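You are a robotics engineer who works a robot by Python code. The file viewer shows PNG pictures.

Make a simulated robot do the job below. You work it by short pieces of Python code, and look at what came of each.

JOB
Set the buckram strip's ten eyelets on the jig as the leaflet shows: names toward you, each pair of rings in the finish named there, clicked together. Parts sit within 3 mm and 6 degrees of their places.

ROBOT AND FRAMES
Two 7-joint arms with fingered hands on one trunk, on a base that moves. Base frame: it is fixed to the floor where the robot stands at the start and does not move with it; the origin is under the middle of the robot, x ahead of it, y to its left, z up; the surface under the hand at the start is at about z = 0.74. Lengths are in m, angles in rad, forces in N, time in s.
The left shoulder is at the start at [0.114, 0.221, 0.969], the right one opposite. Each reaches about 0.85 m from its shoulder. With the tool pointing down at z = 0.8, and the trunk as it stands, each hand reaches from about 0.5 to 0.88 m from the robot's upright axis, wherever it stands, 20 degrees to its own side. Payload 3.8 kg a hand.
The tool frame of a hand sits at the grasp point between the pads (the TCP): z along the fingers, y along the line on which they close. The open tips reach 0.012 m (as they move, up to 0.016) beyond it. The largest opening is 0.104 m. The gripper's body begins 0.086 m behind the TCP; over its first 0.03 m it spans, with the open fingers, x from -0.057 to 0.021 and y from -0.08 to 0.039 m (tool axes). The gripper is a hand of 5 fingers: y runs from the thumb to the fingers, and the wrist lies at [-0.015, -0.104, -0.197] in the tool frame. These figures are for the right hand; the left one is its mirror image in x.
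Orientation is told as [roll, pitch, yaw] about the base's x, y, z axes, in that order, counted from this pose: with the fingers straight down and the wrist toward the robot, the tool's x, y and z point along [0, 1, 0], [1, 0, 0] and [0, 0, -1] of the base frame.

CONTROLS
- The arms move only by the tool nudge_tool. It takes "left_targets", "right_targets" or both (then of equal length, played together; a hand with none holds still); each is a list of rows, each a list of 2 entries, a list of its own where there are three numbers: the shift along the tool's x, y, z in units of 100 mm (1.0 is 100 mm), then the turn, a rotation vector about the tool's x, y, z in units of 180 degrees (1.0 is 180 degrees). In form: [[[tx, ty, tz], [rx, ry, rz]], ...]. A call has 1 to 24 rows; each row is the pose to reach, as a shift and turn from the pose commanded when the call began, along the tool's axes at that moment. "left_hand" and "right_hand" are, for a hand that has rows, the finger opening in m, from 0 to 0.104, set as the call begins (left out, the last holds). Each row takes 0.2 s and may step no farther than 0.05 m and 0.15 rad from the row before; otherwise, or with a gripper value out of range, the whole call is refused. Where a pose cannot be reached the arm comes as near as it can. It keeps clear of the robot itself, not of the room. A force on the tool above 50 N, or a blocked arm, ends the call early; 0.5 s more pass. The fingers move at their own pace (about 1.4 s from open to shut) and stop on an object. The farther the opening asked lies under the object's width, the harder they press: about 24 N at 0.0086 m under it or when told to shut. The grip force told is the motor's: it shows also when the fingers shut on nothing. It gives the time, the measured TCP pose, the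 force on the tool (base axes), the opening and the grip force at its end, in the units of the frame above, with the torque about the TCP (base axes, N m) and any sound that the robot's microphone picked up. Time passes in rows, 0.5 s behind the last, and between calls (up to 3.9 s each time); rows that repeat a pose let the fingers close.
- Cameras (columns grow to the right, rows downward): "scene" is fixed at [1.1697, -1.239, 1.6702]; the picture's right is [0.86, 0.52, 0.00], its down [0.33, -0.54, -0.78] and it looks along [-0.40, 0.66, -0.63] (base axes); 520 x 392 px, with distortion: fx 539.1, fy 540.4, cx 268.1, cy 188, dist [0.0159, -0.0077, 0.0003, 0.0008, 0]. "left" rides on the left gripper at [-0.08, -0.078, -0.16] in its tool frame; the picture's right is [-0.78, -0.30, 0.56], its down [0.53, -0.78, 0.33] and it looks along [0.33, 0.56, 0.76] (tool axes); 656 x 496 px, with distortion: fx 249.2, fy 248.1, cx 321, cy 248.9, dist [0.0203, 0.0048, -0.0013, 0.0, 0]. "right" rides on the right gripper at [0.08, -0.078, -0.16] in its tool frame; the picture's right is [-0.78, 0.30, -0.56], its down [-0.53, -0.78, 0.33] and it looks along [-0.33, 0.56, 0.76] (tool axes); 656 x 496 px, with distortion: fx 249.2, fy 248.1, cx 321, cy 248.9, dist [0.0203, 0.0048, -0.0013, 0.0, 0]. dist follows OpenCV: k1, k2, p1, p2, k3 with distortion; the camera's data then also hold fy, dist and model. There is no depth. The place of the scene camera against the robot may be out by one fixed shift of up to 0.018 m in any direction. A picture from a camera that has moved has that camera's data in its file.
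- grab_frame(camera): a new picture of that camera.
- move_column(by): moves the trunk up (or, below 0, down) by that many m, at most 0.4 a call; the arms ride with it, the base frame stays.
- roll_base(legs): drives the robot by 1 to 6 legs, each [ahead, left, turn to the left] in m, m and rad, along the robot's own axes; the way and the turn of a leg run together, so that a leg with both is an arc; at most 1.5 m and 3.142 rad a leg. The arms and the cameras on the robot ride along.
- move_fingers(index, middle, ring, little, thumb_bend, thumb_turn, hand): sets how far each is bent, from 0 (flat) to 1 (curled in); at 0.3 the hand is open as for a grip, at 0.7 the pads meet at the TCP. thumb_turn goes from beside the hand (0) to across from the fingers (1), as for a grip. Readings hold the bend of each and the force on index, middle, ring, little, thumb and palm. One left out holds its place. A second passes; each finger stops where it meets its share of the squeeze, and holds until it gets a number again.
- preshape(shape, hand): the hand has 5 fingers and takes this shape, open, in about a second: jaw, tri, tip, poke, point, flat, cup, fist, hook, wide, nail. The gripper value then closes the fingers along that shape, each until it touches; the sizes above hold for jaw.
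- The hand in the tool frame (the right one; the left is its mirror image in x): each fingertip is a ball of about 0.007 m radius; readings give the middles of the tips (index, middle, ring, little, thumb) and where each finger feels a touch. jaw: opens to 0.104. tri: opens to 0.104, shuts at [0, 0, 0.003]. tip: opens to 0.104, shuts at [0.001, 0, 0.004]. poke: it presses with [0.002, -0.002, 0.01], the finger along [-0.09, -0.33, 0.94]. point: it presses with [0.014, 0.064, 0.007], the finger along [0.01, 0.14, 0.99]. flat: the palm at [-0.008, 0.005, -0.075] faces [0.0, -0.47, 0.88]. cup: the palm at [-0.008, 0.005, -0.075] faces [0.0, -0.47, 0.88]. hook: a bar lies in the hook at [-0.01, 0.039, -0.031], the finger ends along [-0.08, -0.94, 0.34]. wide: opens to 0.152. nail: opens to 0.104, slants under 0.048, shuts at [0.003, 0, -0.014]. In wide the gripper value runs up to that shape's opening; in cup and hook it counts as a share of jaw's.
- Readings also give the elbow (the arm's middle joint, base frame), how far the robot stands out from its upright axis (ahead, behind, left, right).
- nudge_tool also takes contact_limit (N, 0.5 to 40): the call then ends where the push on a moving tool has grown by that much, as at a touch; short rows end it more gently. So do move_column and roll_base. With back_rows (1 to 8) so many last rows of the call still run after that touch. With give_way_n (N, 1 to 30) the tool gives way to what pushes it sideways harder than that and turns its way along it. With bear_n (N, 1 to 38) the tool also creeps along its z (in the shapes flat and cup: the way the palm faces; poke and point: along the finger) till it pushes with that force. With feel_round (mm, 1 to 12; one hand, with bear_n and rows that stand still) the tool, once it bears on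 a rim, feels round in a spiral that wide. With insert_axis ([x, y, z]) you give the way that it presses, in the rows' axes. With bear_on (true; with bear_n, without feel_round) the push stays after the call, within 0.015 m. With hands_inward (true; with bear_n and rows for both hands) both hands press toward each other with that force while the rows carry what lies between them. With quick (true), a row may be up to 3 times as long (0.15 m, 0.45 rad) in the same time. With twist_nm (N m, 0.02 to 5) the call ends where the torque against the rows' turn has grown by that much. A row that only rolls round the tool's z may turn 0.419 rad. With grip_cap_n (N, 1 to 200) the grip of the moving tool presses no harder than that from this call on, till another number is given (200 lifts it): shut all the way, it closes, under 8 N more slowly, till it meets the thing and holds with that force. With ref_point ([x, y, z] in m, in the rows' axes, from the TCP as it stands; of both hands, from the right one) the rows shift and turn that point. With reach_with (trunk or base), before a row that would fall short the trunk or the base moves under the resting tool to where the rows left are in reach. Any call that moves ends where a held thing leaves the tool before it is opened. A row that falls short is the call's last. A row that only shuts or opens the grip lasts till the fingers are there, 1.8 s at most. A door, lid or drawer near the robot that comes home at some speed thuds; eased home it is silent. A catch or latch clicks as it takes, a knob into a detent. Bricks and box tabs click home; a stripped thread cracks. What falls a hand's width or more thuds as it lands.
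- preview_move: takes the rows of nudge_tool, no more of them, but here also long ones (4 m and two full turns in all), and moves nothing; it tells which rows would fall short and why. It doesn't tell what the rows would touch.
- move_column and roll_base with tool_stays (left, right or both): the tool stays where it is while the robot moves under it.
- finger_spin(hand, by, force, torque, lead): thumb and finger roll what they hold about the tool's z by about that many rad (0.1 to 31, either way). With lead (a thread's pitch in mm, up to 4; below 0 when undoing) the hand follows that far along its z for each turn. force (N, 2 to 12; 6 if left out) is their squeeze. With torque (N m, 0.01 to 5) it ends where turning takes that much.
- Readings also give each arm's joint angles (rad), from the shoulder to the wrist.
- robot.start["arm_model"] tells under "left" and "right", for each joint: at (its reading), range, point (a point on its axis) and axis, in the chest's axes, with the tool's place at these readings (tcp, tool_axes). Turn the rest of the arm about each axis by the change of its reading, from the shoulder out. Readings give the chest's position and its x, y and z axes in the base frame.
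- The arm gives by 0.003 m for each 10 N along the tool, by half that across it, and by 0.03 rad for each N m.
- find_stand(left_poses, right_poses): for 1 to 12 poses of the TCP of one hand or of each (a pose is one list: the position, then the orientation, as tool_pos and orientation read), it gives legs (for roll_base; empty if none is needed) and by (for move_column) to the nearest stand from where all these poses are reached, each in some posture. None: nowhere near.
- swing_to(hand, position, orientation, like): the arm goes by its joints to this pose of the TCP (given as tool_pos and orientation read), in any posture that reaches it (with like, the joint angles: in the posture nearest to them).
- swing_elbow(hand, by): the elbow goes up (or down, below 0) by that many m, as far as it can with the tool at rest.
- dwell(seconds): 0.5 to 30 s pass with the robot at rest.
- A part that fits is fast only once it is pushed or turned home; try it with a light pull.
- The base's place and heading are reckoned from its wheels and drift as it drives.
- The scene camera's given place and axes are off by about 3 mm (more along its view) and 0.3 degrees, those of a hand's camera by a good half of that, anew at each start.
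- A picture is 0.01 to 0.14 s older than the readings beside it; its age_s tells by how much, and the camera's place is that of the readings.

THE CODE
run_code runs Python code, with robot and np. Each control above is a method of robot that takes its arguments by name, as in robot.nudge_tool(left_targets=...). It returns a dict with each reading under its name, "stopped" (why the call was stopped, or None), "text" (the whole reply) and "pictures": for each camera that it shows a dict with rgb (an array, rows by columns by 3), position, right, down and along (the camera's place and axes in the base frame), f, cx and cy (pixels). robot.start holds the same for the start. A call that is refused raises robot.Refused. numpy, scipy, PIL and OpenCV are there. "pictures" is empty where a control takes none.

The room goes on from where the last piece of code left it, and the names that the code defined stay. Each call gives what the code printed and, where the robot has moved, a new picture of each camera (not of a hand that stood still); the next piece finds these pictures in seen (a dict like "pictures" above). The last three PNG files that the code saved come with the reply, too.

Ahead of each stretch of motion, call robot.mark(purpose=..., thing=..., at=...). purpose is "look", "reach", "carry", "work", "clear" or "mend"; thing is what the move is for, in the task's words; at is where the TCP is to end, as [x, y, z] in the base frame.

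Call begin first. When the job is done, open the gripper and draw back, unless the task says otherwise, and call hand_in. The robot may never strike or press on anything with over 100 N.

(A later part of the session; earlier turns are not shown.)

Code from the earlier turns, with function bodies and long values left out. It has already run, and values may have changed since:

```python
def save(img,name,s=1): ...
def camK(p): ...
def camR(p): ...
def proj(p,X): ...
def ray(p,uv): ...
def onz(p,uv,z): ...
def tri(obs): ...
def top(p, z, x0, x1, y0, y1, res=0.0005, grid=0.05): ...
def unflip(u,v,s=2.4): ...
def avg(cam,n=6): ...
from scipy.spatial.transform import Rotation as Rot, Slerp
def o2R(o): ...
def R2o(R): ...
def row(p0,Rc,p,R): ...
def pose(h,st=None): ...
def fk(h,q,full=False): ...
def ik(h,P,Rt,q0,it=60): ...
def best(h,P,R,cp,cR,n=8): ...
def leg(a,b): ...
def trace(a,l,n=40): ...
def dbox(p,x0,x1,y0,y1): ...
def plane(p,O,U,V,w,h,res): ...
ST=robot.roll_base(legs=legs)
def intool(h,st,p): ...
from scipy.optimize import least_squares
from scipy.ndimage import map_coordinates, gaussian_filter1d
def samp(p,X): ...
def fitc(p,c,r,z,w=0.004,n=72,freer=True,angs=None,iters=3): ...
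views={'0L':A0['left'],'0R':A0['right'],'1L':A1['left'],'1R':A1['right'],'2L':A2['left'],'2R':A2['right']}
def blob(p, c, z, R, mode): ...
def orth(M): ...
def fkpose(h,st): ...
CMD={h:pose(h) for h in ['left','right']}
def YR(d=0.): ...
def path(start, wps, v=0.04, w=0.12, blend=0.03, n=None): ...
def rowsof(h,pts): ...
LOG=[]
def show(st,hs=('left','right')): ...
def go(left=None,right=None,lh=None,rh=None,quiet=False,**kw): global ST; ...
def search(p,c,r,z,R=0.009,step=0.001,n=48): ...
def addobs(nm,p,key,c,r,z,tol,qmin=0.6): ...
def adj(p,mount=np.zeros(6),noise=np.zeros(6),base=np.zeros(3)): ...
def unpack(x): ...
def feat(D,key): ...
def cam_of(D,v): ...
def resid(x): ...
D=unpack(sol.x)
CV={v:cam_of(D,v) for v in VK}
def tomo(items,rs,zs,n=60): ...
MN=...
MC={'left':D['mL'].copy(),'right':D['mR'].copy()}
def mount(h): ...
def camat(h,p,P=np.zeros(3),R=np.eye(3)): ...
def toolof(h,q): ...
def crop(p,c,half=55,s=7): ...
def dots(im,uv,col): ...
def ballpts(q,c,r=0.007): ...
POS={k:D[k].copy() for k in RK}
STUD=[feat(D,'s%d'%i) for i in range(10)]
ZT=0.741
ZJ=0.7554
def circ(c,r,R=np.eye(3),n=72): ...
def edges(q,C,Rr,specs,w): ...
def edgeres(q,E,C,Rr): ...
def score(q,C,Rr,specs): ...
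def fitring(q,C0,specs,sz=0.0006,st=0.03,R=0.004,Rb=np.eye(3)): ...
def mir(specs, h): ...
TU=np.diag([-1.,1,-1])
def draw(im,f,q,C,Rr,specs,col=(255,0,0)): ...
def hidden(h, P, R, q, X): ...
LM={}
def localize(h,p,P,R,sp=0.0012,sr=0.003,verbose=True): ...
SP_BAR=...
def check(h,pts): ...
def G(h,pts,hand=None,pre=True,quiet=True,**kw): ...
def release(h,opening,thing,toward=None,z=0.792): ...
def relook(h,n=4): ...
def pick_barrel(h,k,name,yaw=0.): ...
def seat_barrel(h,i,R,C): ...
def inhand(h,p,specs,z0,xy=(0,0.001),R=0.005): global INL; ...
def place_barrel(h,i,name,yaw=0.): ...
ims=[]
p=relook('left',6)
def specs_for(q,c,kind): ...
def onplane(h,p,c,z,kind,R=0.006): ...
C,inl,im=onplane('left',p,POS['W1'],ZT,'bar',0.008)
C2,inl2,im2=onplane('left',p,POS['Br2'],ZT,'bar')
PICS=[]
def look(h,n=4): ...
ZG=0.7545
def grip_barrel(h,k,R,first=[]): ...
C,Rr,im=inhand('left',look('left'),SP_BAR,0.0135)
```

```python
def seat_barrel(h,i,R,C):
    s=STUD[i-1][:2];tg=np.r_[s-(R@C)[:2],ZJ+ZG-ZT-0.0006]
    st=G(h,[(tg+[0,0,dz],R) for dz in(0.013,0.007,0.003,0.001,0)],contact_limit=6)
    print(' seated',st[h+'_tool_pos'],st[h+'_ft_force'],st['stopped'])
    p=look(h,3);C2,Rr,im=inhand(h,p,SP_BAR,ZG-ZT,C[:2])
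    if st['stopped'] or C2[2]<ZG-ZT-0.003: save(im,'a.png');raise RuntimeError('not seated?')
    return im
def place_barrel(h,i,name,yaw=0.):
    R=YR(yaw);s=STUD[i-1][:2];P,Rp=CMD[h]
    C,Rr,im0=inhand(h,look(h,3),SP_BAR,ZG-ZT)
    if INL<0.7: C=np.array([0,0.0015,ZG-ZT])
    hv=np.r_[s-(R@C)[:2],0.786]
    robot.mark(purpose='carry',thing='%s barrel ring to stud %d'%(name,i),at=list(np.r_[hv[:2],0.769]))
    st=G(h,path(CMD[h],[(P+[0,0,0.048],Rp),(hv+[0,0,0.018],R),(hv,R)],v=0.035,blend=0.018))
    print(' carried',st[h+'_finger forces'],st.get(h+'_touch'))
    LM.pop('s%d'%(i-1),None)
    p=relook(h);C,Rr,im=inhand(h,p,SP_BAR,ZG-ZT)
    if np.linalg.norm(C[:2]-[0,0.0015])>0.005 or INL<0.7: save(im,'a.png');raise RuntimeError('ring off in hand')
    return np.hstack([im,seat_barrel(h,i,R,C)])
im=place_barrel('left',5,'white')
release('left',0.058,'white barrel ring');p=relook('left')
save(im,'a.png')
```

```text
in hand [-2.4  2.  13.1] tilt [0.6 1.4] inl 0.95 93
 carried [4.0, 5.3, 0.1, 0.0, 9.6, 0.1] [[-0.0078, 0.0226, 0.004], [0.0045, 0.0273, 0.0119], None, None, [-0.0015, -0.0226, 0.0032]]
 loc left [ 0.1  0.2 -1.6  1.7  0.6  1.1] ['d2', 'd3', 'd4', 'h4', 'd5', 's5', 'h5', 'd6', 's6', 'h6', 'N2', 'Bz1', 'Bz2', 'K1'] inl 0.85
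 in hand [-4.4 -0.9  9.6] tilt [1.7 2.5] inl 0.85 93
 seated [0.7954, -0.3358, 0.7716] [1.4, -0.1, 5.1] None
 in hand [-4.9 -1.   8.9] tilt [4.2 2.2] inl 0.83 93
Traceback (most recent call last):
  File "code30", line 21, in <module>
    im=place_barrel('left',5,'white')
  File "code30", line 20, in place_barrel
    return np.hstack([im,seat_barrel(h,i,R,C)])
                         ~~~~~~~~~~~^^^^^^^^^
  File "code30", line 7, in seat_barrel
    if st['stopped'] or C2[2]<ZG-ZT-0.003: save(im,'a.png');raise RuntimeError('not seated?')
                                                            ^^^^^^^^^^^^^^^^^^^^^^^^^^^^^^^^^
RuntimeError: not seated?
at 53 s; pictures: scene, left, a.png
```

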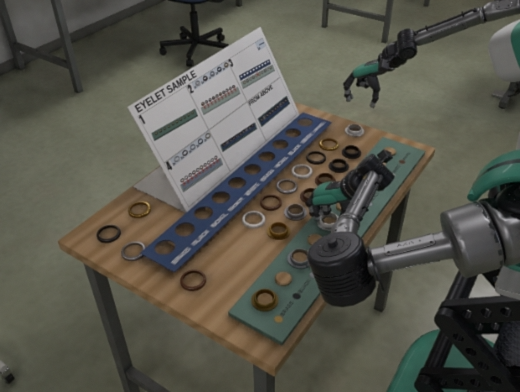

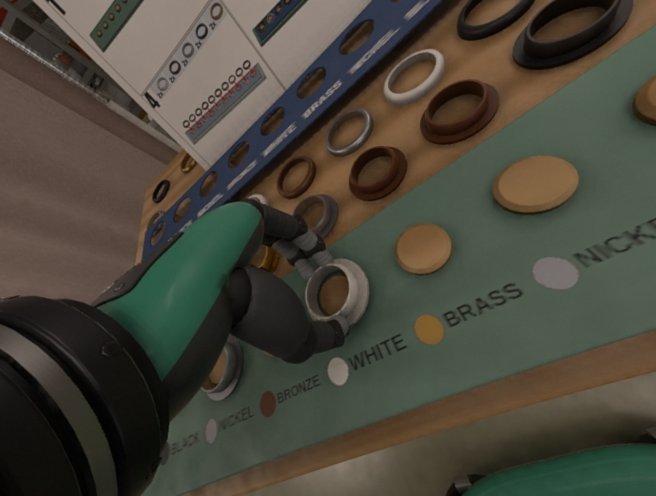

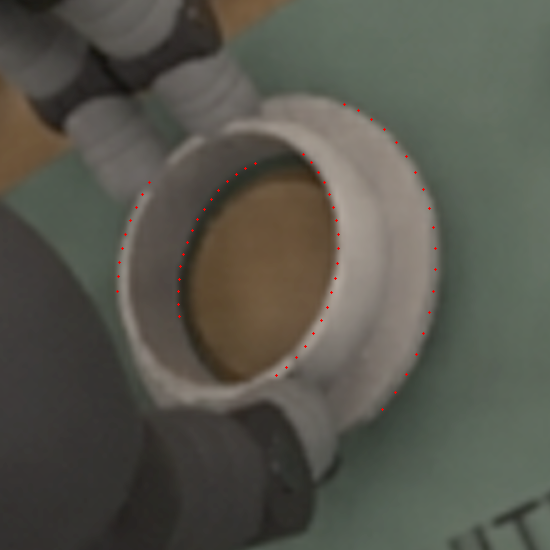

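```python
GAM=1.0
def tone(v): return (np.maximum(v,0)/100.)**GAM*10/GAM*0.5
def edges(q,C,Rr,specs,w):
    out=[]
    for (r,dz,a0,a1,sg) in specs:
        a=np.radians(np.arange(a0,a1,4.));d=np.c_[np.cos(a),np.sin(a),0*a];rs=np.arange(r-w-0.0008,r+w+0.0008,0.0001)
        X=C+(d[:,None]*rs[None,:,None]+[0,0,dz])@Rr.T
        v,ok=samp(q,X);g=np.linalg.norm(gaussian_filter1d(tone(v),3,axis=1,order=1,mode='nearest'),axis=2)[:,8:-8];X=X[:,8:-8]
        i=g.argmax(1);good=ok.all(1)&(i>0)&(i<g.shape[1]-1)&(g.max(1)>0.01)
        for k in np.where(good)[0]:
            e=X[k,i[k]]-q['position'];out.append((e/np.linalg.norm(e),r,dz,sg))
    return out
for GAM in[0.5,1.0,1.6,2.2]:
    s=''
    for v,k in[('3R','W2'),('3R','K2'),('3L','N2'),('3L','Br2'),('2L','W2'),('2L','K2')]:
        q=CV[v];c=np.r_[D[k],0.7437];E=edges(q,c,np.eye(3),[(0.029,0,0,360,1)],0.0015);s+=' %s %.2f'%(k,29+1e3*np.median(edgeres(q,E,c,np.eye(3))))
    q=CV['2L']
    for k in['d4','d7','d8']:
        c=feat(D,k);E=edges(q,c,np.eye(3),[(0.0085,0,0,360,1)],0.0015);s+=' %s %.2f'%(k,8.5+1e3*np.median(edgeres(q,E,c,np.eye(3))))
    print(GAM,s)
```

```text
0.5  W2 29.35 K2 28.95 N2 29.10 Br2 29.20 W2 29.20 K2 28.80 d4 8.90 d7 8.40 d8 8.80
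1.0  W2 29.30 K2 29.00 N2 29.00 Br2 29.25 W2 29.00 K2 29.00 d4 8.70 d7 8.60 d8 8.60
1.6  W2 29.20 K2 29.20 N2 29.00 Br2 29.30 W2 28.90 K2 29.50 d4 8.40 d7 8.80 d8 8.50
2.2  W2 29.10 K2 29.20 N2 29.00 Br2 29.40 W2 28.70 K2 29.70 d4 8.30 d7 9.00 d8 8.30
at 53 s; pictures: none, as the robot has not moved
```

```python
GAM=1.2
def inhand(h,p,specs,z0,xy=(0,0.001),R=0.005,sz=0.00012,st=0.015):
    q=camat(h,p);C,Rr,inl,n=fitring(q,[xy[0],xy[1],z0],mir(specs,h),Rb=TU,R=R,sz=sz,st=st)
    print(' in hand',(C*1e3).round(1),'tilt',np.degrees(Rr[:2,2]).round(1),'inl %.2f'%inl,n)
    global INL;INL=inl
    im,f=crop(q,proj(q,C),55,5);draw(im,f,q,C,Rr,mir(specs,h));return C,Rr,im
for h,p,c,_,_ in PICS[-5:]:
    inhand(h,p,SP_BAR,0.0135,sz=0.002);C,Rr,im=inhand(h,p,SP_BAR,0.0135)
p=look('left');PR=localize('left',p,*CMD['left'],sp=0.002);C,Rr,im=inhand('left',p,SP_BAR,0.0135)
print(PR[0],PR[0]+PR[1]@C,STUD[4],CMD['left'][0]);save(im,'a.png',1.5)
```

```text
in hand [-2.   2.5 13.9] tilt [0.3 0.8] inl 0.98 90
 in hand [-2.2  2.3 13.5] tilt [0.2 1. ] inl 0.98 92
 in hand [-2.   2.5 13.9] tilt [0.2 0.8] inl 0.98 90
 in hand [-2.2  2.2 13.5] tilt [0.2 1.1] inl 0.97 92
 in hand [-4.4 -1.   9.5] tilt [1.2 2.5] inl 0.92 92
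 in hand [-2.8  1.4 13.5] tilt [0.7 1.2] inl 0.86 85
 in hand [-4.8 -0.8  9. ] tilt [3.4 2.8] inl 0.89 89
 in hand [-3.1  1.4 13.5] tilt [ 2.8 -0.2] inl 0.86 73
 loc left [ -0.2   0.2   3.3   4.2 -13.4  -0.7] ['d2', 'd3', 'd4', 'h4', 'd5', 's5', 'd6', 's6', 'h6', 'N2', 'Bz1', 'Bz2', 'K1'] inl 0.71
 in hand [-3.1  1.4 13.5] tilt [ 2.7 -0.1] inl 0.85 72
[ 0.79590403 -0.336533    0.77155679] [ 0.79484606 -0.33330311  0.75808831] [ 0.7971016  -0.33236495  0.75901005] [ 0.79606858 -0.33671398  0.7683    ]
at 53 s; pictures: a.png
```

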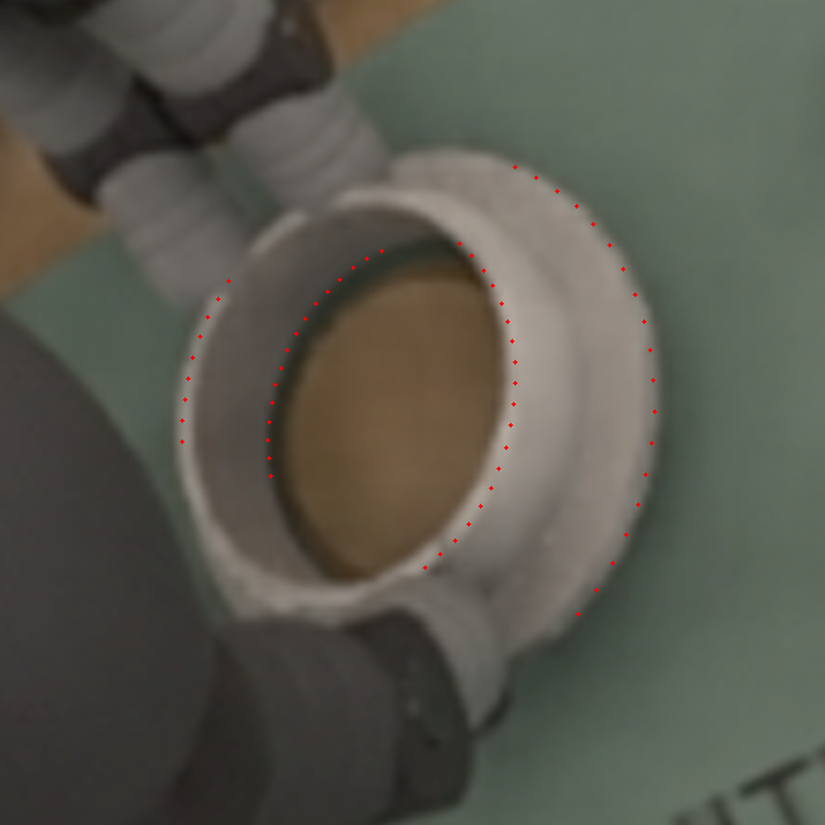

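```python
R=YR();C=np.array([-0.0024,0.002,0.0135]);tg=np.r_[STUD[4][:2]-(R@C)[:2],0.7683];print(tg,CMD['left'][0])
robot.mark(purpose='carry',thing='white barrel ring to stud 5',at=list(tg))
st=G('left',[((tg+CMD['left'][0])/2+[0,0,0.002],R),(tg+[0,0,0.002],R),(tg,R),(tg,R)],quiet=False)
p=look('left');PR=localize('left',p,*CMD['left'],sp=0.002);C,Rr,im=inhand('left',p,SP_BAR,0.0135)
print(PR[0],PR[0]+PR[1]@C,STUD[4]);save(im,'a.png',1.5)
```

```text
[ 0.79901393 -0.33483538  0.7683    ] [ 0.79606858 -0.33671398  0.7683    ]
left pos [0.7979, -0.3363, 0.7696] ori [0.004, -0.009, 3.106] F [-0.8, 0.3, 0.2] T [-0.02, 0.03, 0.0] gap 0.039 grip 6.9 [3.6, 2.0, 0.0, 0.0, 5.6, 0.0] elb [0.9674, -0.6735, 1.0079]
t 53.5 stopped None {'left_touch': [[-0.0066, 0.0228, 0.0045], [0.0071, 0.0209, 0.0042], None, None, [-0.0009, -0.0217, 0.003]], "left joints allow a turn about the tool's z of": [4.014, -1.745]}
 loc left [-0.1 -0.5  1.5  0.8  4.4 -0.6] ['d2', 'd3', 'd4', 'h4', 'd5', 's5', 'h5', 'd6', 's6', 'h6', 'Bz1', 'Bz2', 'K1'] inl 0.72
 in hand [-2.5  1.9 13.5] tilt [0.8 2.1] inl 0.94 90
[ 0.79895921 -0.33536573  0.76984653] [ 0.79708562 -0.33277709  0.75634745] [ 0.7971016  -0.33236495  0.75901005]
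at 54 s; pictures: scene, a.png
```

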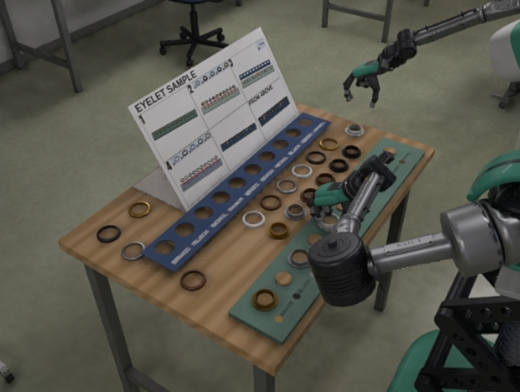

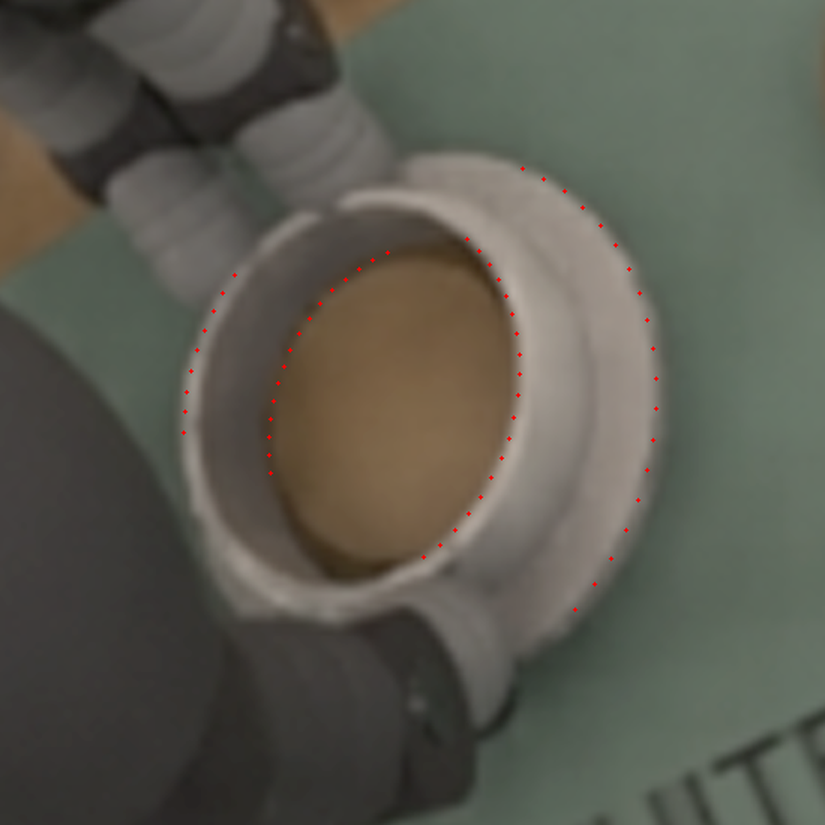

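```python
ZG=0.755
def hover_over(h,tg,R,dz,hand,zc=0.805):
    P=CMD[h][0];mid=(P+tg)/2;mid[2]=max(zc,(P[2]+tg[2]+dz)/2)
    wp=[(mid,Slerp([0,1],Rot.from_matrix([CMD[h][1],R]))(0.5).as_matrix())] if np.linalg.norm((P-tg)[:2])>0.05 else []
    return G(h,path(CMD[h],wp+[(tg+[0,0,dz],R)],v=0.036,blend=0.03),hand)
def pick_barrel(h,k,name,yaw=0.):
    tg=np.r_[POS[k],ZG];R=YR(yaw)
    robot.mark(purpose='reach',thing=name+' barrel ring',at=list(tg))
    hover_over(h,tg,R,0.035,0.058)
    p=relook(h);C,inl,im=onplane(h,p,POS[k],ZT,'bar',0.004);print(k,'seen',((C[:2]-POS[k])*1e3).round(1),'inl %.2f'%inl)
    if inl>0.75:POS[k]=C[:2].copy()
    grip_barrel(h,k,R)
release('left',0.058,'white barrel ring')
pick_barrel('left','Bz1','bronze')
im=place_barrel('left',4,'bronze')
release('left',0.058,'bronze barrel ring')
save(im,'a.png')
```

```text
loc left [-0.4  0.8  1.6 -4.8  0.3 -0.5] ['s3', 's5', 'h5', 's6', 'h6', 'h7', 'h8', 'Bz2', 'K1'] inl 0.96
Bz1 seen [0.3 0. ] inl 0.94
Bz1 [0.7044, -0.2552, 0.7553] gap 0.0389 [3.9, 5.1, 0.0, 0.0, 9.4, 0.0] [0.17, -0.2, 0.28] [[-0.007, 0.0232, 0.0055], [0.0037, 0.0258, 0.0122], None, None, [-0.0009, -0.0227, 0.0032]]
 in hand [-2.2  0.5 14. ] tilt [ 0.2 -1.8] inl 0.89 88
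 carried [2.3, 4.1, 0.0, 0.0, 6.8, 0.0] [[-0.0081, 0.0214, 0.0034], [0.0045, 0.0262, 0.0125], None, None, [-0.0011, -0.0229, 0.0038]]
 loc left [-1.  -2.   0.4  4.8  2.8 -0.8] ['d0', 'd1', 's1', 'd2', 'd3', 'h3', 'd4', 'h4', 'd5', 's5', 'h5', 'N2', 'Bz2'] inl 0.76
 in hand [-2.2  0.2 14. ] tilt [-0.3 -2.2] inl 0.93 83
 seated [0.7943, -0.4056, 0.7684] [-0.9, -0.8, 3.0] None
 in hand [-2.6  0.2 14. ] tilt [0.6 1.9] inl 0.67 58
at 67 s; pictures: scene, left, a.png
```

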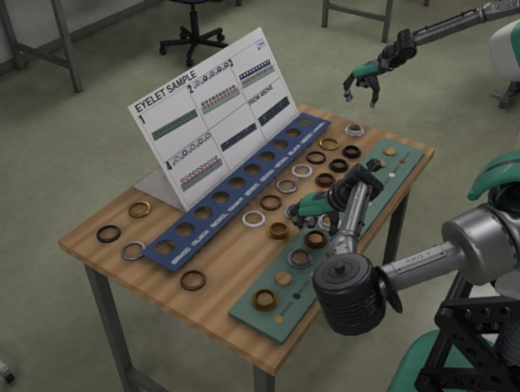

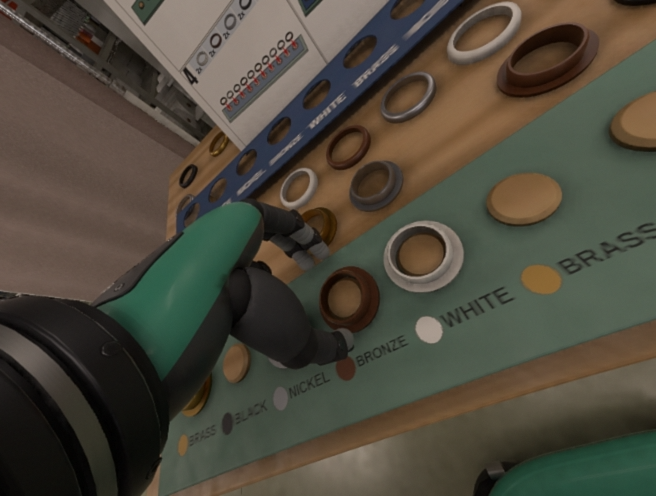

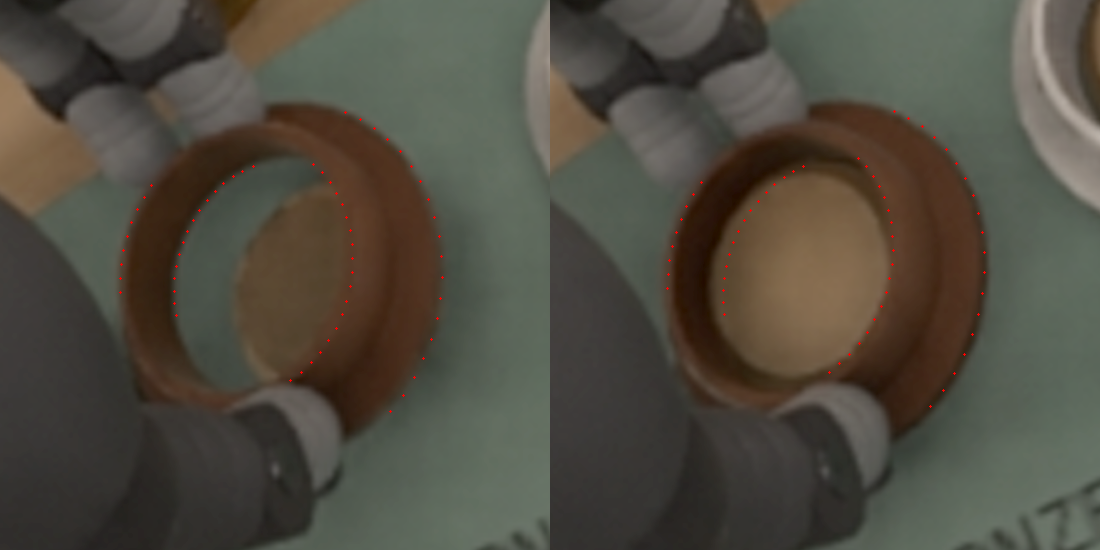

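```python
ims=[]
for k,name,i in [('W2','white',9),('K2','black',8)]:
    pick_barrel('right',k,name)
    ims.append(place_barrel('right',i,name))
    release('right',0.058,name+' barrel ring')
save(np.vstack(ims),'a.png')
```

```text
loc right [-0.1 -1.7  0.4 -2.1 -0.   0.1] ['h7', 'h8', 'h9', 'K2'] inl 0.97
W2 seen [-0.1 -0.1] inl 0.99
W2 [0.6728, 0.0967, 0.7558] gap 0.0376 [4.0, 5.1, 0.1, 0.0, 9.4, 0.0] [0.11, -0.02, 0.06] [[0.0086, 0.0207, 0.0046], [-0.0041, 0.0257, 0.0125], None, None, [0.0008, -0.0225, 0.0044]]
 in hand [ 2.6  0.4 14. ] tilt [-0.3  0.3] inl 0.98 85
 carried [6.2, 3.6, 0.0, 0.1, 9.7, 0.0] [[0.0096, 0.0224, 0.0041], [-0.0073, 0.0198, 0.0035], None, None, [0.0019, -0.0227, 0.0033]]
 loc right [-0.4  2.8 -2.5  0.  -0.6 -1.4] ['s6', 'h6', 'd7', 's7', 'h7', 'd8', 'h8', 'd9', 'Bz2', 'K1'] inl 0.80
 in hand [ 3.5  0.8 14. ] tilt [-2.   0.9] inl 0.78 79
 seated [0.8082, -0.0416, 0.7712] [0.0, 1.0, -0.1] None
 in hand [ 3.   1.2 14. ] tilt [-0.9  0.3] inl 0.95 74
 loc right [ 1.  -1.3  2.4 -1.7 -3.5  0.6] ['h5', 'h6', 's7', 'h7', 'h8', 's9', 'h9', 'Bz2', 'K1'] inl 0.98
K2 seen [0.1 0.1] inl 0.94
K2 [0.7114, -0.0157, 0.7551] gap 0.038 [4.8, 3.7, 0.0, 0.0, 8.2, 0.0] [-0.26, -0.17, 0.21] [[0.0079, 0.0228, 0.0044], [-0.0066, 0.0217, 0.004], None, None, [0.0019, -0.0223, 0.003]]
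 in hand [ 1.5  0.7 14. ] tilt [-0.5  0.4] inl 0.77 88
 carried [3.6, 3.2, 0.1, 0.0, 6.7, 0.0] [[0.0078, 0.0208, 0.004], [-0.0064, 0.0205, 0.0037], None, None, [0.0015, -0.0234, 0.004]]
 loc right [-0.2  0.2 -0.3  4.3  1.1 -0.3] ['s5', 'h5', 'd6', 's6', 'h6', 'd7', 'h7', 'd8', 'd9', 's9', 'N2', 'Bz2'] inl 0.78
 in hand [ 1.3  0.3 14. ] tilt [-0.2 -1.8] inl 0.88 92
 seated [0.8027, -0.1145, 0.7693] [0.8, 0.7, 0.6] None
 in hand [ 1.8  0.1 14. ] tilt [-0.9  1.1] inl 0.64 72
at 87 s; pictures: scene, right, a.png
```

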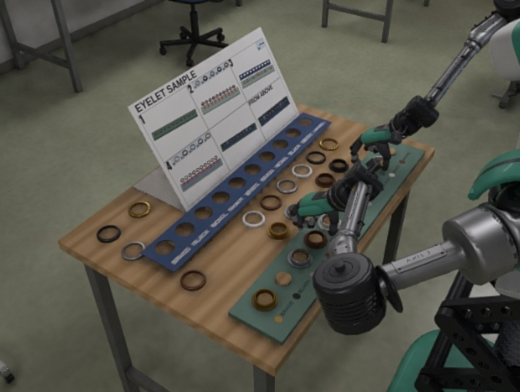

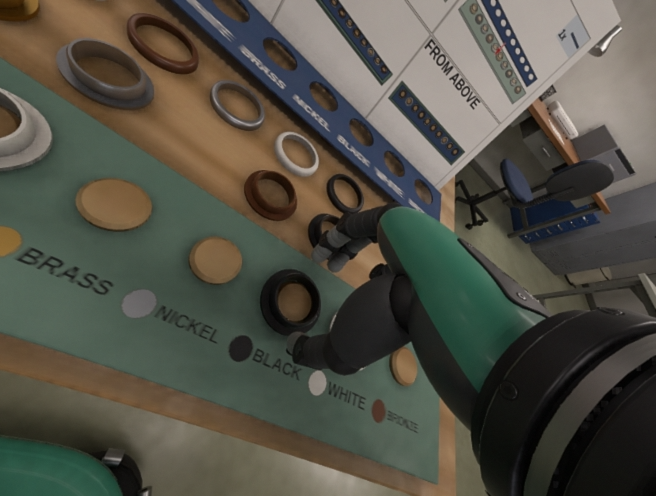

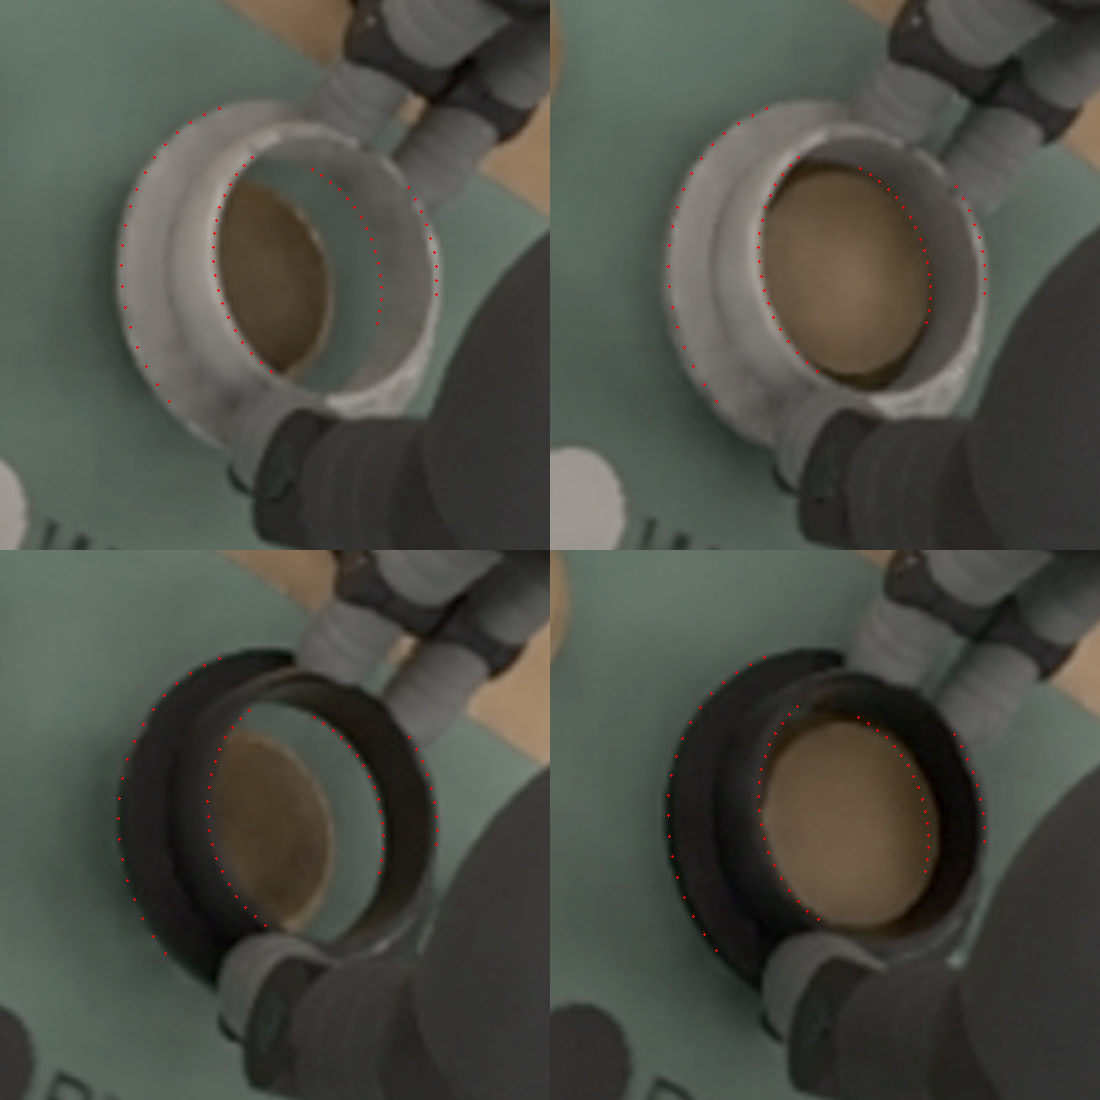

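```python
ims=[]
pick_barrel('right','Bz2','bronze',0.3)
ims.append(place_barrel('right',10,'bronze'))
h='right';P,R=CMD[h];e=np.array([0.72,0.19,0.84])
robot.mark(purpose='clear',thing='bronze barrel ring',at=list(e))
G(h,[(P,R),(P,R)]+path(CMD[h],[(P+[0,0,0.04],R),(e,YR(-0.1))],v=0.035,blend=0.015),0.058)
pick_barrel('left','Br2','brass')
ims.append(place_barrel('left',6,'brass'))
release('left',0.058,'brass barrel ring')
save(np.vstack(ims),'a.png')
```

```text
loc right [-2.2 -0.6  0.2 -1.7 -0.6  2.3] ['h3', 'h4', 's5', 'h5', 'd6', 's6', 'h6', 'Br2', 'N2', 'K1'] inl 0.92
Bz2 seen [0.2 0. ] inl 0.88
Bz2 [0.7083, -0.1737, 0.7544] gap 0.04 [5.4, 5.2, 0.0, 0.1, 9.3, 0.1] [-0.08, -0.23, 0.99] [[0.007, 0.0232, 0.0051], [-0.0083, 0.0228, 0.0051], None, None, [-0.0002, -0.0217, 0.0023]]
 in hand [-1.1  1.1 14. ] tilt [ 0.  -1.3] inl 0.90 87
 carried [3.8, 2.2, 0.0, 0.1, 6.3, 0.0] [[0.0068, 0.0219, 0.0048], [-0.0074, 0.022, 0.0032], None, None, [-0.0015, -0.0216, 0.0029]]
 loc right [ 2.6 -0.6 -1.5  0.6 -1.  -2.9] ['d7', 'h7', 'd8', 'h8', 'd9', 'h9', 'K1'] inl 0.71
 in hand [-2.2  0.5 14. ] tilt [ 2.1 -0.9] inl 0.94 86
 seated [0.8093, 0.0262, 0.7699] [0.9, 0.5, 0.8] None
 in hand [-1.7  0.2 14. ] tilt [-1.   2.7] inl 0.77 88
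 loc left [ 1.7  2.3 -1.6 -2.9 -3.7 -1. ] ['s1', 'h2', 'h3', 'h4', 'h5', 'h6', 'N2'] inl 0.96
Br2 seen [0.7 0.2] inl 0.92
Br2 [0.6971, -0.4126, 0.7545] gap 0.0413 [3.4, 4.8, 0.1, 0.0, 8.9, 0.1] [0.01, -0.05, 0.16] [[-0.0056, 0.0248, 0.0066], [0.0054, 0.0269, 0.0124], None, None, [-0.0009, -0.0237, 0.0042]]
 in hand [-1.3  1.5 14. ] tilt [-1.5 -0.1] inl 0.93 88
 carried [3.6, 5.6, 0.0, 0.1, 9.5, 0.0] [[-0.0057, 0.0234, 0.0075], [0.0034, 0.0271, 0.0112], None, None, [-0.0019, -0.0238, 0.0038]]
 loc left [-1.9 -0.8 -0.5  0.3  7.6  0.8] ['d2', 'd3', 'd4', 'd5', 'h5', 'd6', 's6', 'h6', 'd7', 'h7', 'K1'] inl 0.75
 in hand [-1.1  0.8 14. ] tilt [-0.6 -0.5] inl 0.88 80
 seated [0.7997, -0.2607, 0.7684] [-0.3, -0.6, 0.8] None
 in hand [-0.6  1.9 14. ] tilt [-0.7  0.1] inl 0.84 70
at 108 s; pictures: scene, right, left, a.png
```

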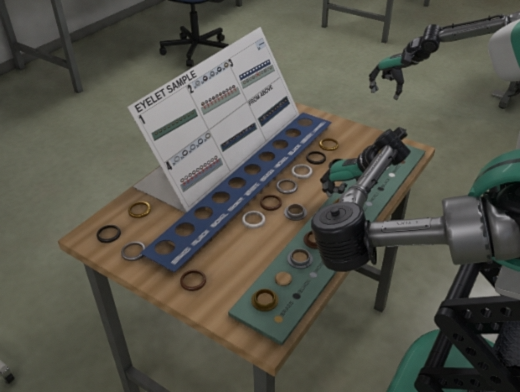

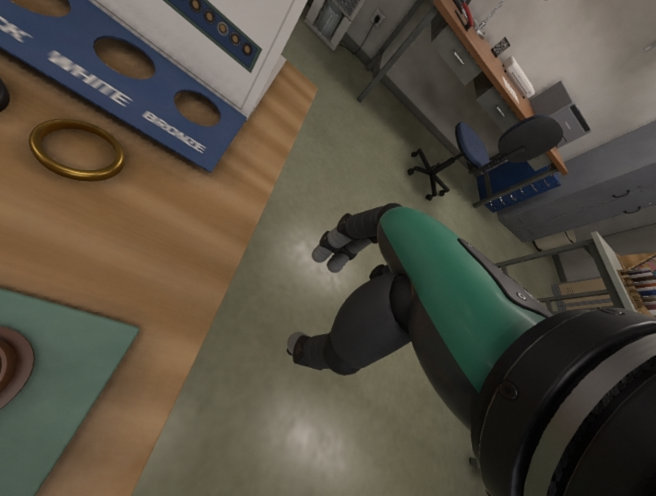

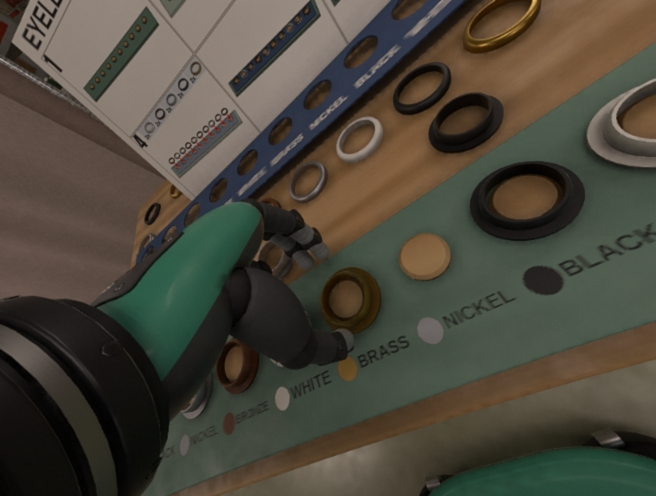

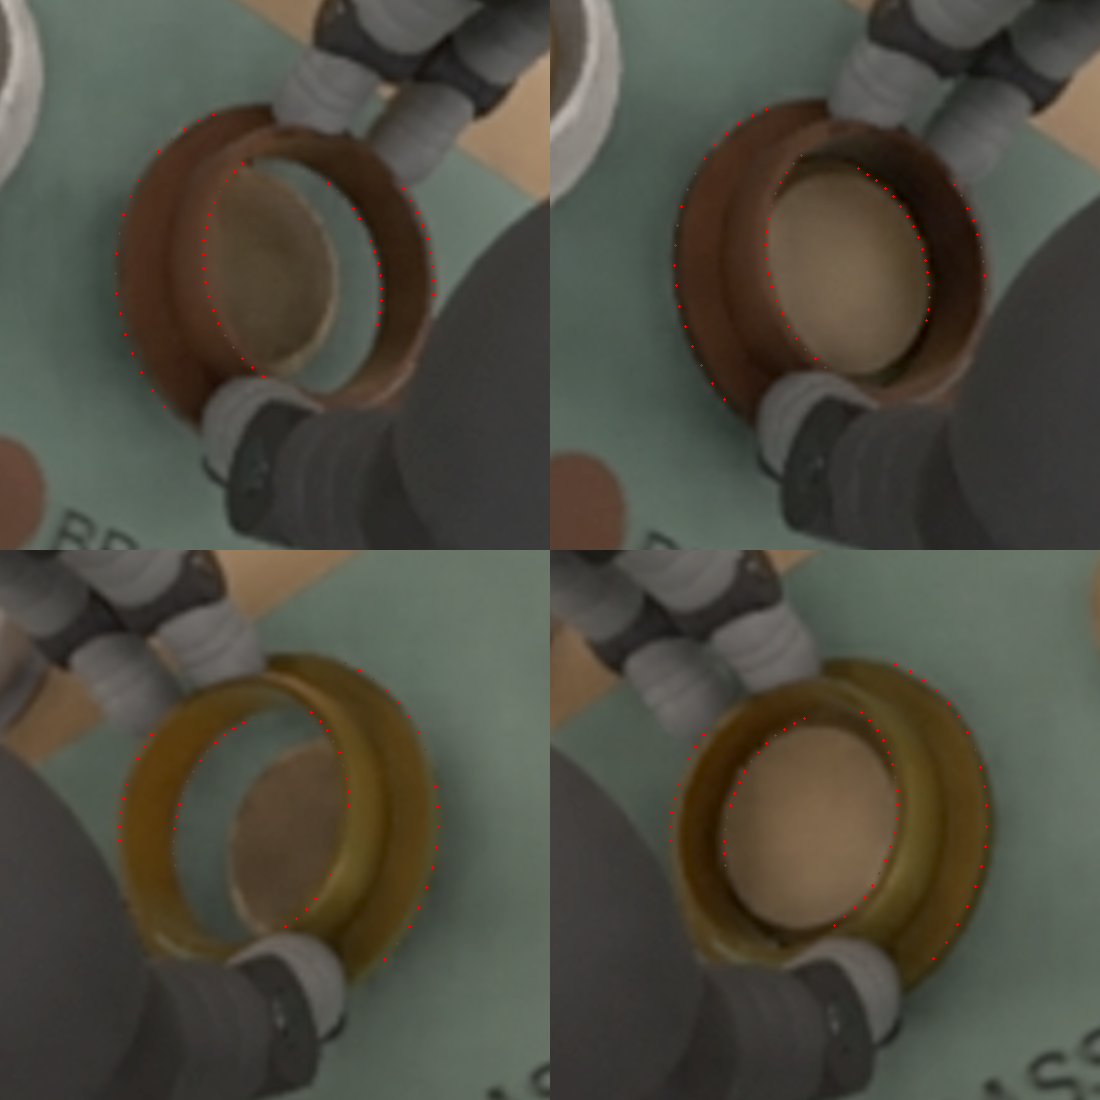

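```python
ims=[]
pick_barrel('left','N2','nickel')
ims.append(place_barrel('left',7,'nickel',-0.25))
release('left',0.058,'nickel barrel ring')
pick_barrel('left','K1','black',-0.4)
ims.append(place_barrel('left',2,'black'))
release('left',0.058,'black barrel ring',z=0.80)
save(np.vstack(ims),'a.png')
```

```text
loc left [ 0.2 -1.  -0.3 -2.2 -1.7 -0.1] ['h4', 'h5', 'h6', 'h7'] inl 0.94
N2 seen [-0.4 -0.1] inl 0.83
N2 [0.6993, -0.3278, 0.7563] gap 0.0396 [4.8, 4.1, 0.0, 0.2, 8.1, 0.0] [-0.18, -0.05, 0.55] [[-0.0081, 0.0216, 0.0036], [0.008, 0.0218, 0.0042], None, None, [0.0016, -0.022, 0.0031]]
 in hand [ 1.9  1.9 14. ] tilt [0.5 1.3] inl 0.70 84
 carried [3.4, 2.9, 0.1, 0.0, 6.2, 0.0] [[-0.0076, 0.0215, 0.0037], [0.0083, 0.0226, 0.004], None, None, [0.0019, -0.022, 0.0026]]
 loc left [-1.   0.  -1.   5.6 -0.6  2.9] ['d4', 'd5', 'd6', 'd7', 'd8', 'd9', 'K1'] inl 0.61
 in hand [ 2.4  1.5 14. ] tilt [0.3 0.9] inl 0.81 80
 seated [0.804, -0.1864, 0.7711] [0.5, 0.2, 0.4] None
 in hand [ 2.5  1.6 14. ] tilt [-0.2  0.5] inl 0.93 72
 loc left [ 0.6  1.2  1.3 -0.2  2.  -0. ] ['d8', 'h8', 'h9'] inl 0.81
K1 seen [ 0.8 -0. ] inl 0.95
K1 [0.7104, -0.0951, 0.7557] gap 0.0393 [3.3, 5.6, 0.0, 0.0, 9.4, 0.0] [-0.03, -0.24, 0.48] [[-0.0046, 0.0258, 0.0097], [0.0056, 0.0272, 0.0124], None, None, [-0.0007, -0.0242, 0.004]]
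 in hand [ 1.3  0.5 13.9] tilt [ 0.  -0.1] inl 0.73 92
 carried [4.0, 5.3, 0.0, 0.0, 8.9, 0.1] [[-0.0069, 0.0208, 0.006], [0.0048, 0.027, 0.0122], None, None, [-0.0006, -0.0238, 0.0045]]
 loc left [-2.  -0.5  2.2 -2.1 -2.6 -0. ] ['d0', 'd1', 'h1', 'd2', 'h2', 'd3', 'h3'] inl 0.75
 in hand [ 1.4  0.6 14. ] tilt [0.1 0.5] inl 0.83 86
 seated [0.7908, -0.5469, 0.77] [-1.7, 0.2, 1.8] None
 in hand [ 1.7  0.6 14. ] tilt [-0.2  0.3] inl 0.62 72
at 131 s; pictures: scene, left, a.png
```

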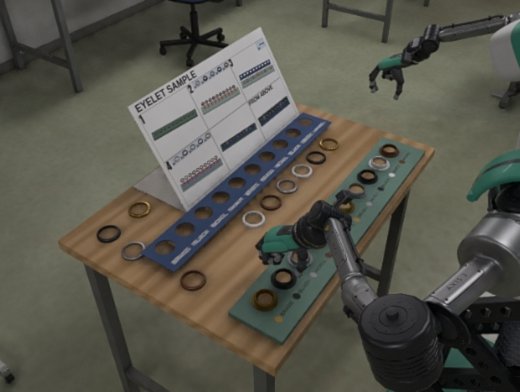

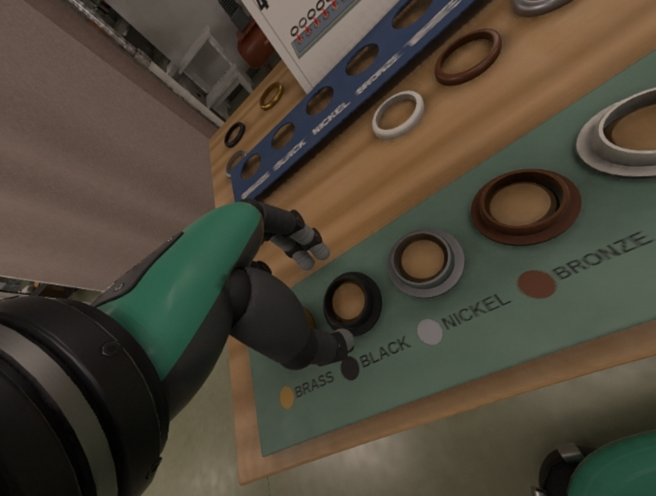

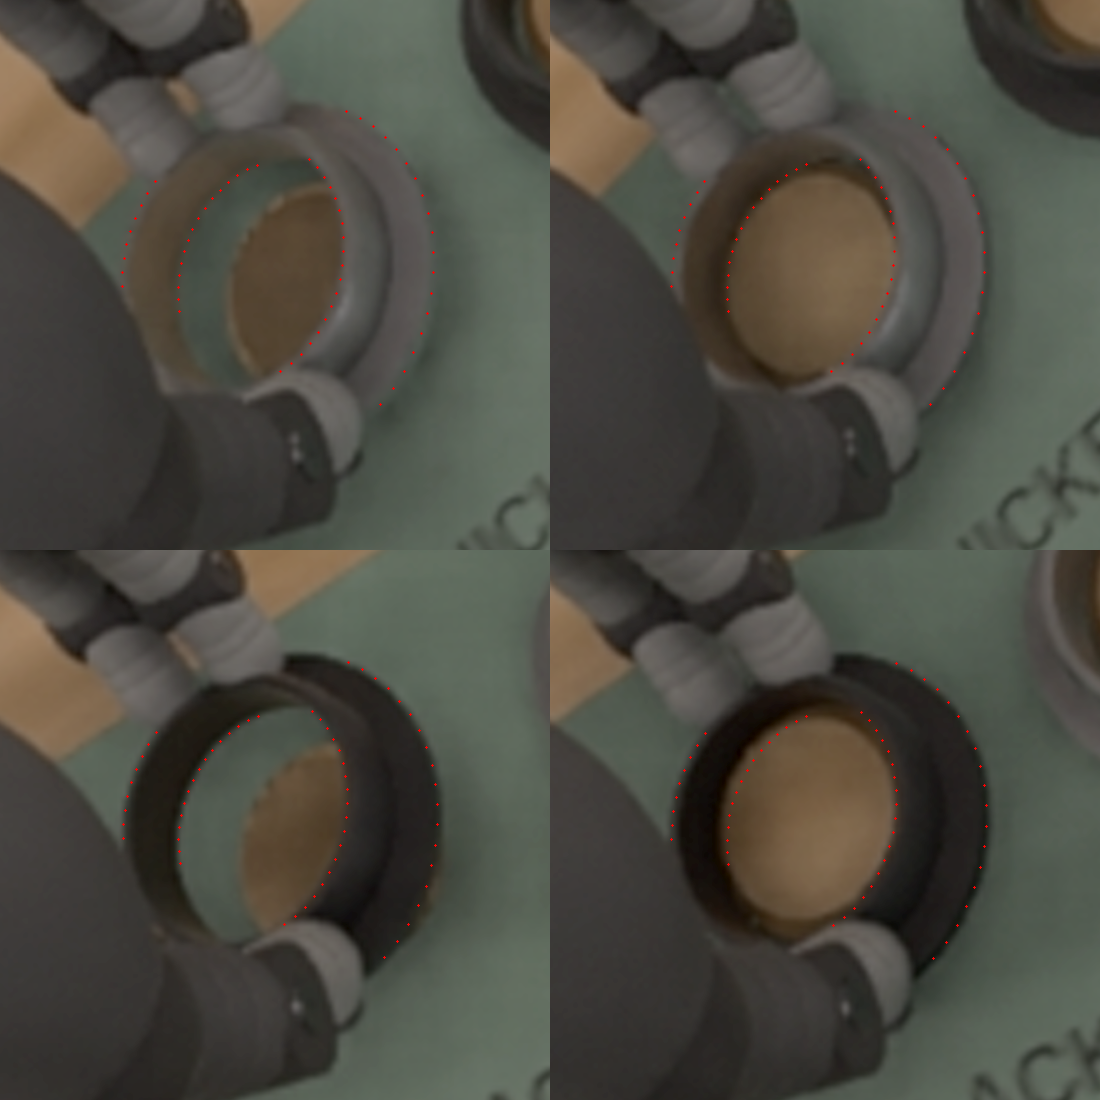

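```python
def camreading(h,p):
    t,Rm=MN[h];R=orth(camR(p).T@Rm.T);return p['position']-R@t,R
def meanpose(a,b): return (a[0]+b[0])/2,Slerp([0,1],Rot.from_matrix([a[1],b[1]]))(0.5).as_matrix()
def centre(q,c,r,w=0.002,mask=None):
    c=np.array(c,float)
    for w_ in(w,0.0012):
        E=edges(q,c,np.eye(3),[(r,0,0,360,0.0003)],w_)
        if len(E)<75:return None
        s=least_squares(lambda x:edgeres(q,E,np.r_[x[:2],c[2]],np.eye(3))-x[2]/0.0003,np.r_[c[:2],0],loss='cauchy',x_scale=.001);c[:2]=s.x[:2]
    if np.mean(np.abs(s.fun)<1.2)<0.8 or abs(s.x[2])>0.0006:return None
    return c,r+s.x[2]
BV=[];seenT=set()
for h,p,c,rd,_ in PICS:
    key=(h,tuple(p['position']))
    if key in seenT:continue
    seenT.add(key);m=meanpose(rd,camreading(h,p));BV.append([h,p,m])
for h,v in(('left','3L'),('right','3R'),('left','2L'),('right','2R')): BV.append([h,views[v],camreading(h,views[v])])
OB=[]
for n,(h,p,m) in enumerate(BV):
    PR=localize(h,p,*m,verbose=False);q=camat(h,p,*PR);o=[]
    for k in['d%d'%i for i in range(10)]+['h%d'%i for i in range(10)]+['s%d'%i for i in range(10)]:
        c=feat(D,k);r={'d':.0085,'h':.024,'s':.019}[k[0]]
        if np.linalg.norm(c-q['position'])>(0.4 if n<len(BV)-2 else .9) or hidden(h,0,0,q,circ(c,r,n=8)).any():continue
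        f=centre(q,c,r)
        if f:o.append((k,proj(q,f[0]),f[1]))
    OB.append(o)
print(len(BV),[len(o) for o in OB])
use=[n for n in range(len(BV)) if len(OB[n])>=3]
def up2(x):
    E={'m':{'left':x[0:6],'right':x[6:12]},'k':{'left':x[12:15],'right':x[15:18]},'jig':x[18:26],'strip':x[26:30]};E['v']=x[30:].reshape(-1,6);return E
def cam2(E,j):
    h,p,m=BV[use[j]];t,Rm=MN[h];mc=E['m'][h];t=t+Rm@mc[:3];Rm=Rm@Rot.from_rotvec(mc[3:]).as_matrix()
    P=m[0]+E['v'][j,:3];R=Rot.from_rotvec(E['v'][j,3:]).as_matrix()@m[1]
    q=dict(p);q['position']=P+R@t;q['right'],q['down'],q['along']=(R@Rm).T;k=E['k'][h]
    q['f']=p['f']*(1+k[0]);q['fy']=p['fy']*(1+k[0]);q['cx']=p['cx']+k[1]*250;q['cy']=p['cy']+k[2]*250;return q
def res2(x,ks):
    E=up2(x);r=[]
    for j,n in enumerate(use):
        X=np.array([feat(E,o[0]) for o in OB[n]]);sg=np.array([{'d':.15,'h':.15,'s':.3}[o[0][0]] for o in OB[n]])
        r.append(((proj(cam2(E,j),X)-np.array([o[1] for o in OB[n]]))/sg[:,None]).ravel())
    return np.r_[np.concatenate(r),(E['v']/np.r_[[.0006]*3,[.0015]*3]).ravel(),x[:12]/np.tile([.0012]*3+[.002]*3,2),x[12:18]/ks]
x1=np.r_[MC['left'],MC['right'],np.zeros(6),D['jig'],D['strip'],np.zeros(6*len(use))]
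for ks in(1e-5,0.01):
    s2=least_squares(res2,x1,args=(ks,),loss='soft_l1',x_scale=0.001,max_nfev=15);E=up2(s2.x);no=2*sum(len(OB[n]) for n in use)
    print(ks,'cost',s2.cost,'rms',np.sqrt(np.mean(s2.fun[:no]**2)),no);print((s2.x[:30]*1e3).round(1),(E['v'].std(0)*1e3).round(2))
    if ks<1e-3:E0=E
    else:E1=E
```

```text
36 [2, 3, 2, 2, 2, 3, 3, 3, 2, 2, 3, 4, 3, 1, 3, 5, 1, 1, 2, 2, 1, 1, 3, 3, 0, 0, 4, 3, 1, 0, 3, 3, 4, 2, 0, 1]
1e-05 cost 36.828658536527286 rms 0.6962231718950911 106
[ 7.000e-01  1.000e+00  6.000e-01  6.000e-01  2.700e+00 -3.000e-01
  1.000e-01 -9.000e-01 -4.000e-01 -2.000e-01 -1.300e+00 -9.000e-01
 -0.000e+00 -0.000e+00 -0.000e+00 -0.000e+00  0.000e+00 -0.000e+00
  7.863e+02 -6.200e+02  3.640e+01  7.200e+01  7.591e+02  4.920e+01
 -2.370e+01  7.557e+02  5.031e+02 -6.099e+02  3.590e+01  7.595e+02] [0.76 0.45 0.46 0.27 0.08 0.39]
0.01 cost 30.510188955103374 rms 0.5895687328892824 106
[ 7.000e-01  1.000e+00  6.000e-01  5.000e-01  2.700e+00 -3.000e-01
  2.000e-01 -9.000e-01 -4.000e-01 -1.000e-01 -1.400e+00 -8.000e-01
 -1.000e-01 -3.000e-01 -1.000e-01 -2.000e-01  2.000e-01  1.000e-01
  7.863e+02 -6.201e+02  3.630e+01  7.200e+01  7.592e+02  4.910e+01
 -2.360e+01  7.557e+02  5.032e+02 -6.099e+02  3.600e+01  7.592e+02] [0.7  0.43 0.41 0.2  0.08 0.31]
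at 131 s; pictures: none, as the robot has not moved
```

```python
np.set_printoptions(suppress=True,linewidth=200)
def overlay(q,z,x0,x1,y0,y1,res,circs):
    im=top(q,z,x0,x1,y0,y1,res,0.02);im=(255*(im/255.)**0.7).astype(np.uint8)
    for c,r,col in circs:
        X=circ(c,r,n=40);X=q['position']+(X-q['position'])*((z-q['position'][2])/(X[:,2]-q['position'][2]))[:,None]
        dots(im,np.c_[(X[:,1]-y0)/res,(X[:,0]-x0)/res],col)
    return im
ims=[]
for n in(8,26):
    h,p,m=BV[n];PR=localize(h,p,*m);q=camat(h,p,*PR);y=PR[0][1]+(0.06 if h=='left' else -0.06)
    ims.append(overlay(q,ZJ,0.76,0.88,y-0.18,y+0.18,0.00025,[(feat(D,'d%d'%i),.0085,(255,0,0)) for i in range(10)]+[(feat(D,'s%d'%i),.019,(255,0,0)) for i in range(10)])[:480,:1440])
save(np.vstack(ims),'a.png')
```

```text
loc right [-0.7 -1.1 -1.   0.4 -0.8 -0.3] ['h7', 'h8', 'h9'] inl 0.95
 loc left [ 0.1  0.4 -0.9  0.4 -0.8 -0.2] ['d4', 'd5', 'd6', 'd7', 'd8', 'd9'] inl 0.59
at 131 s; pictures: a.png
```

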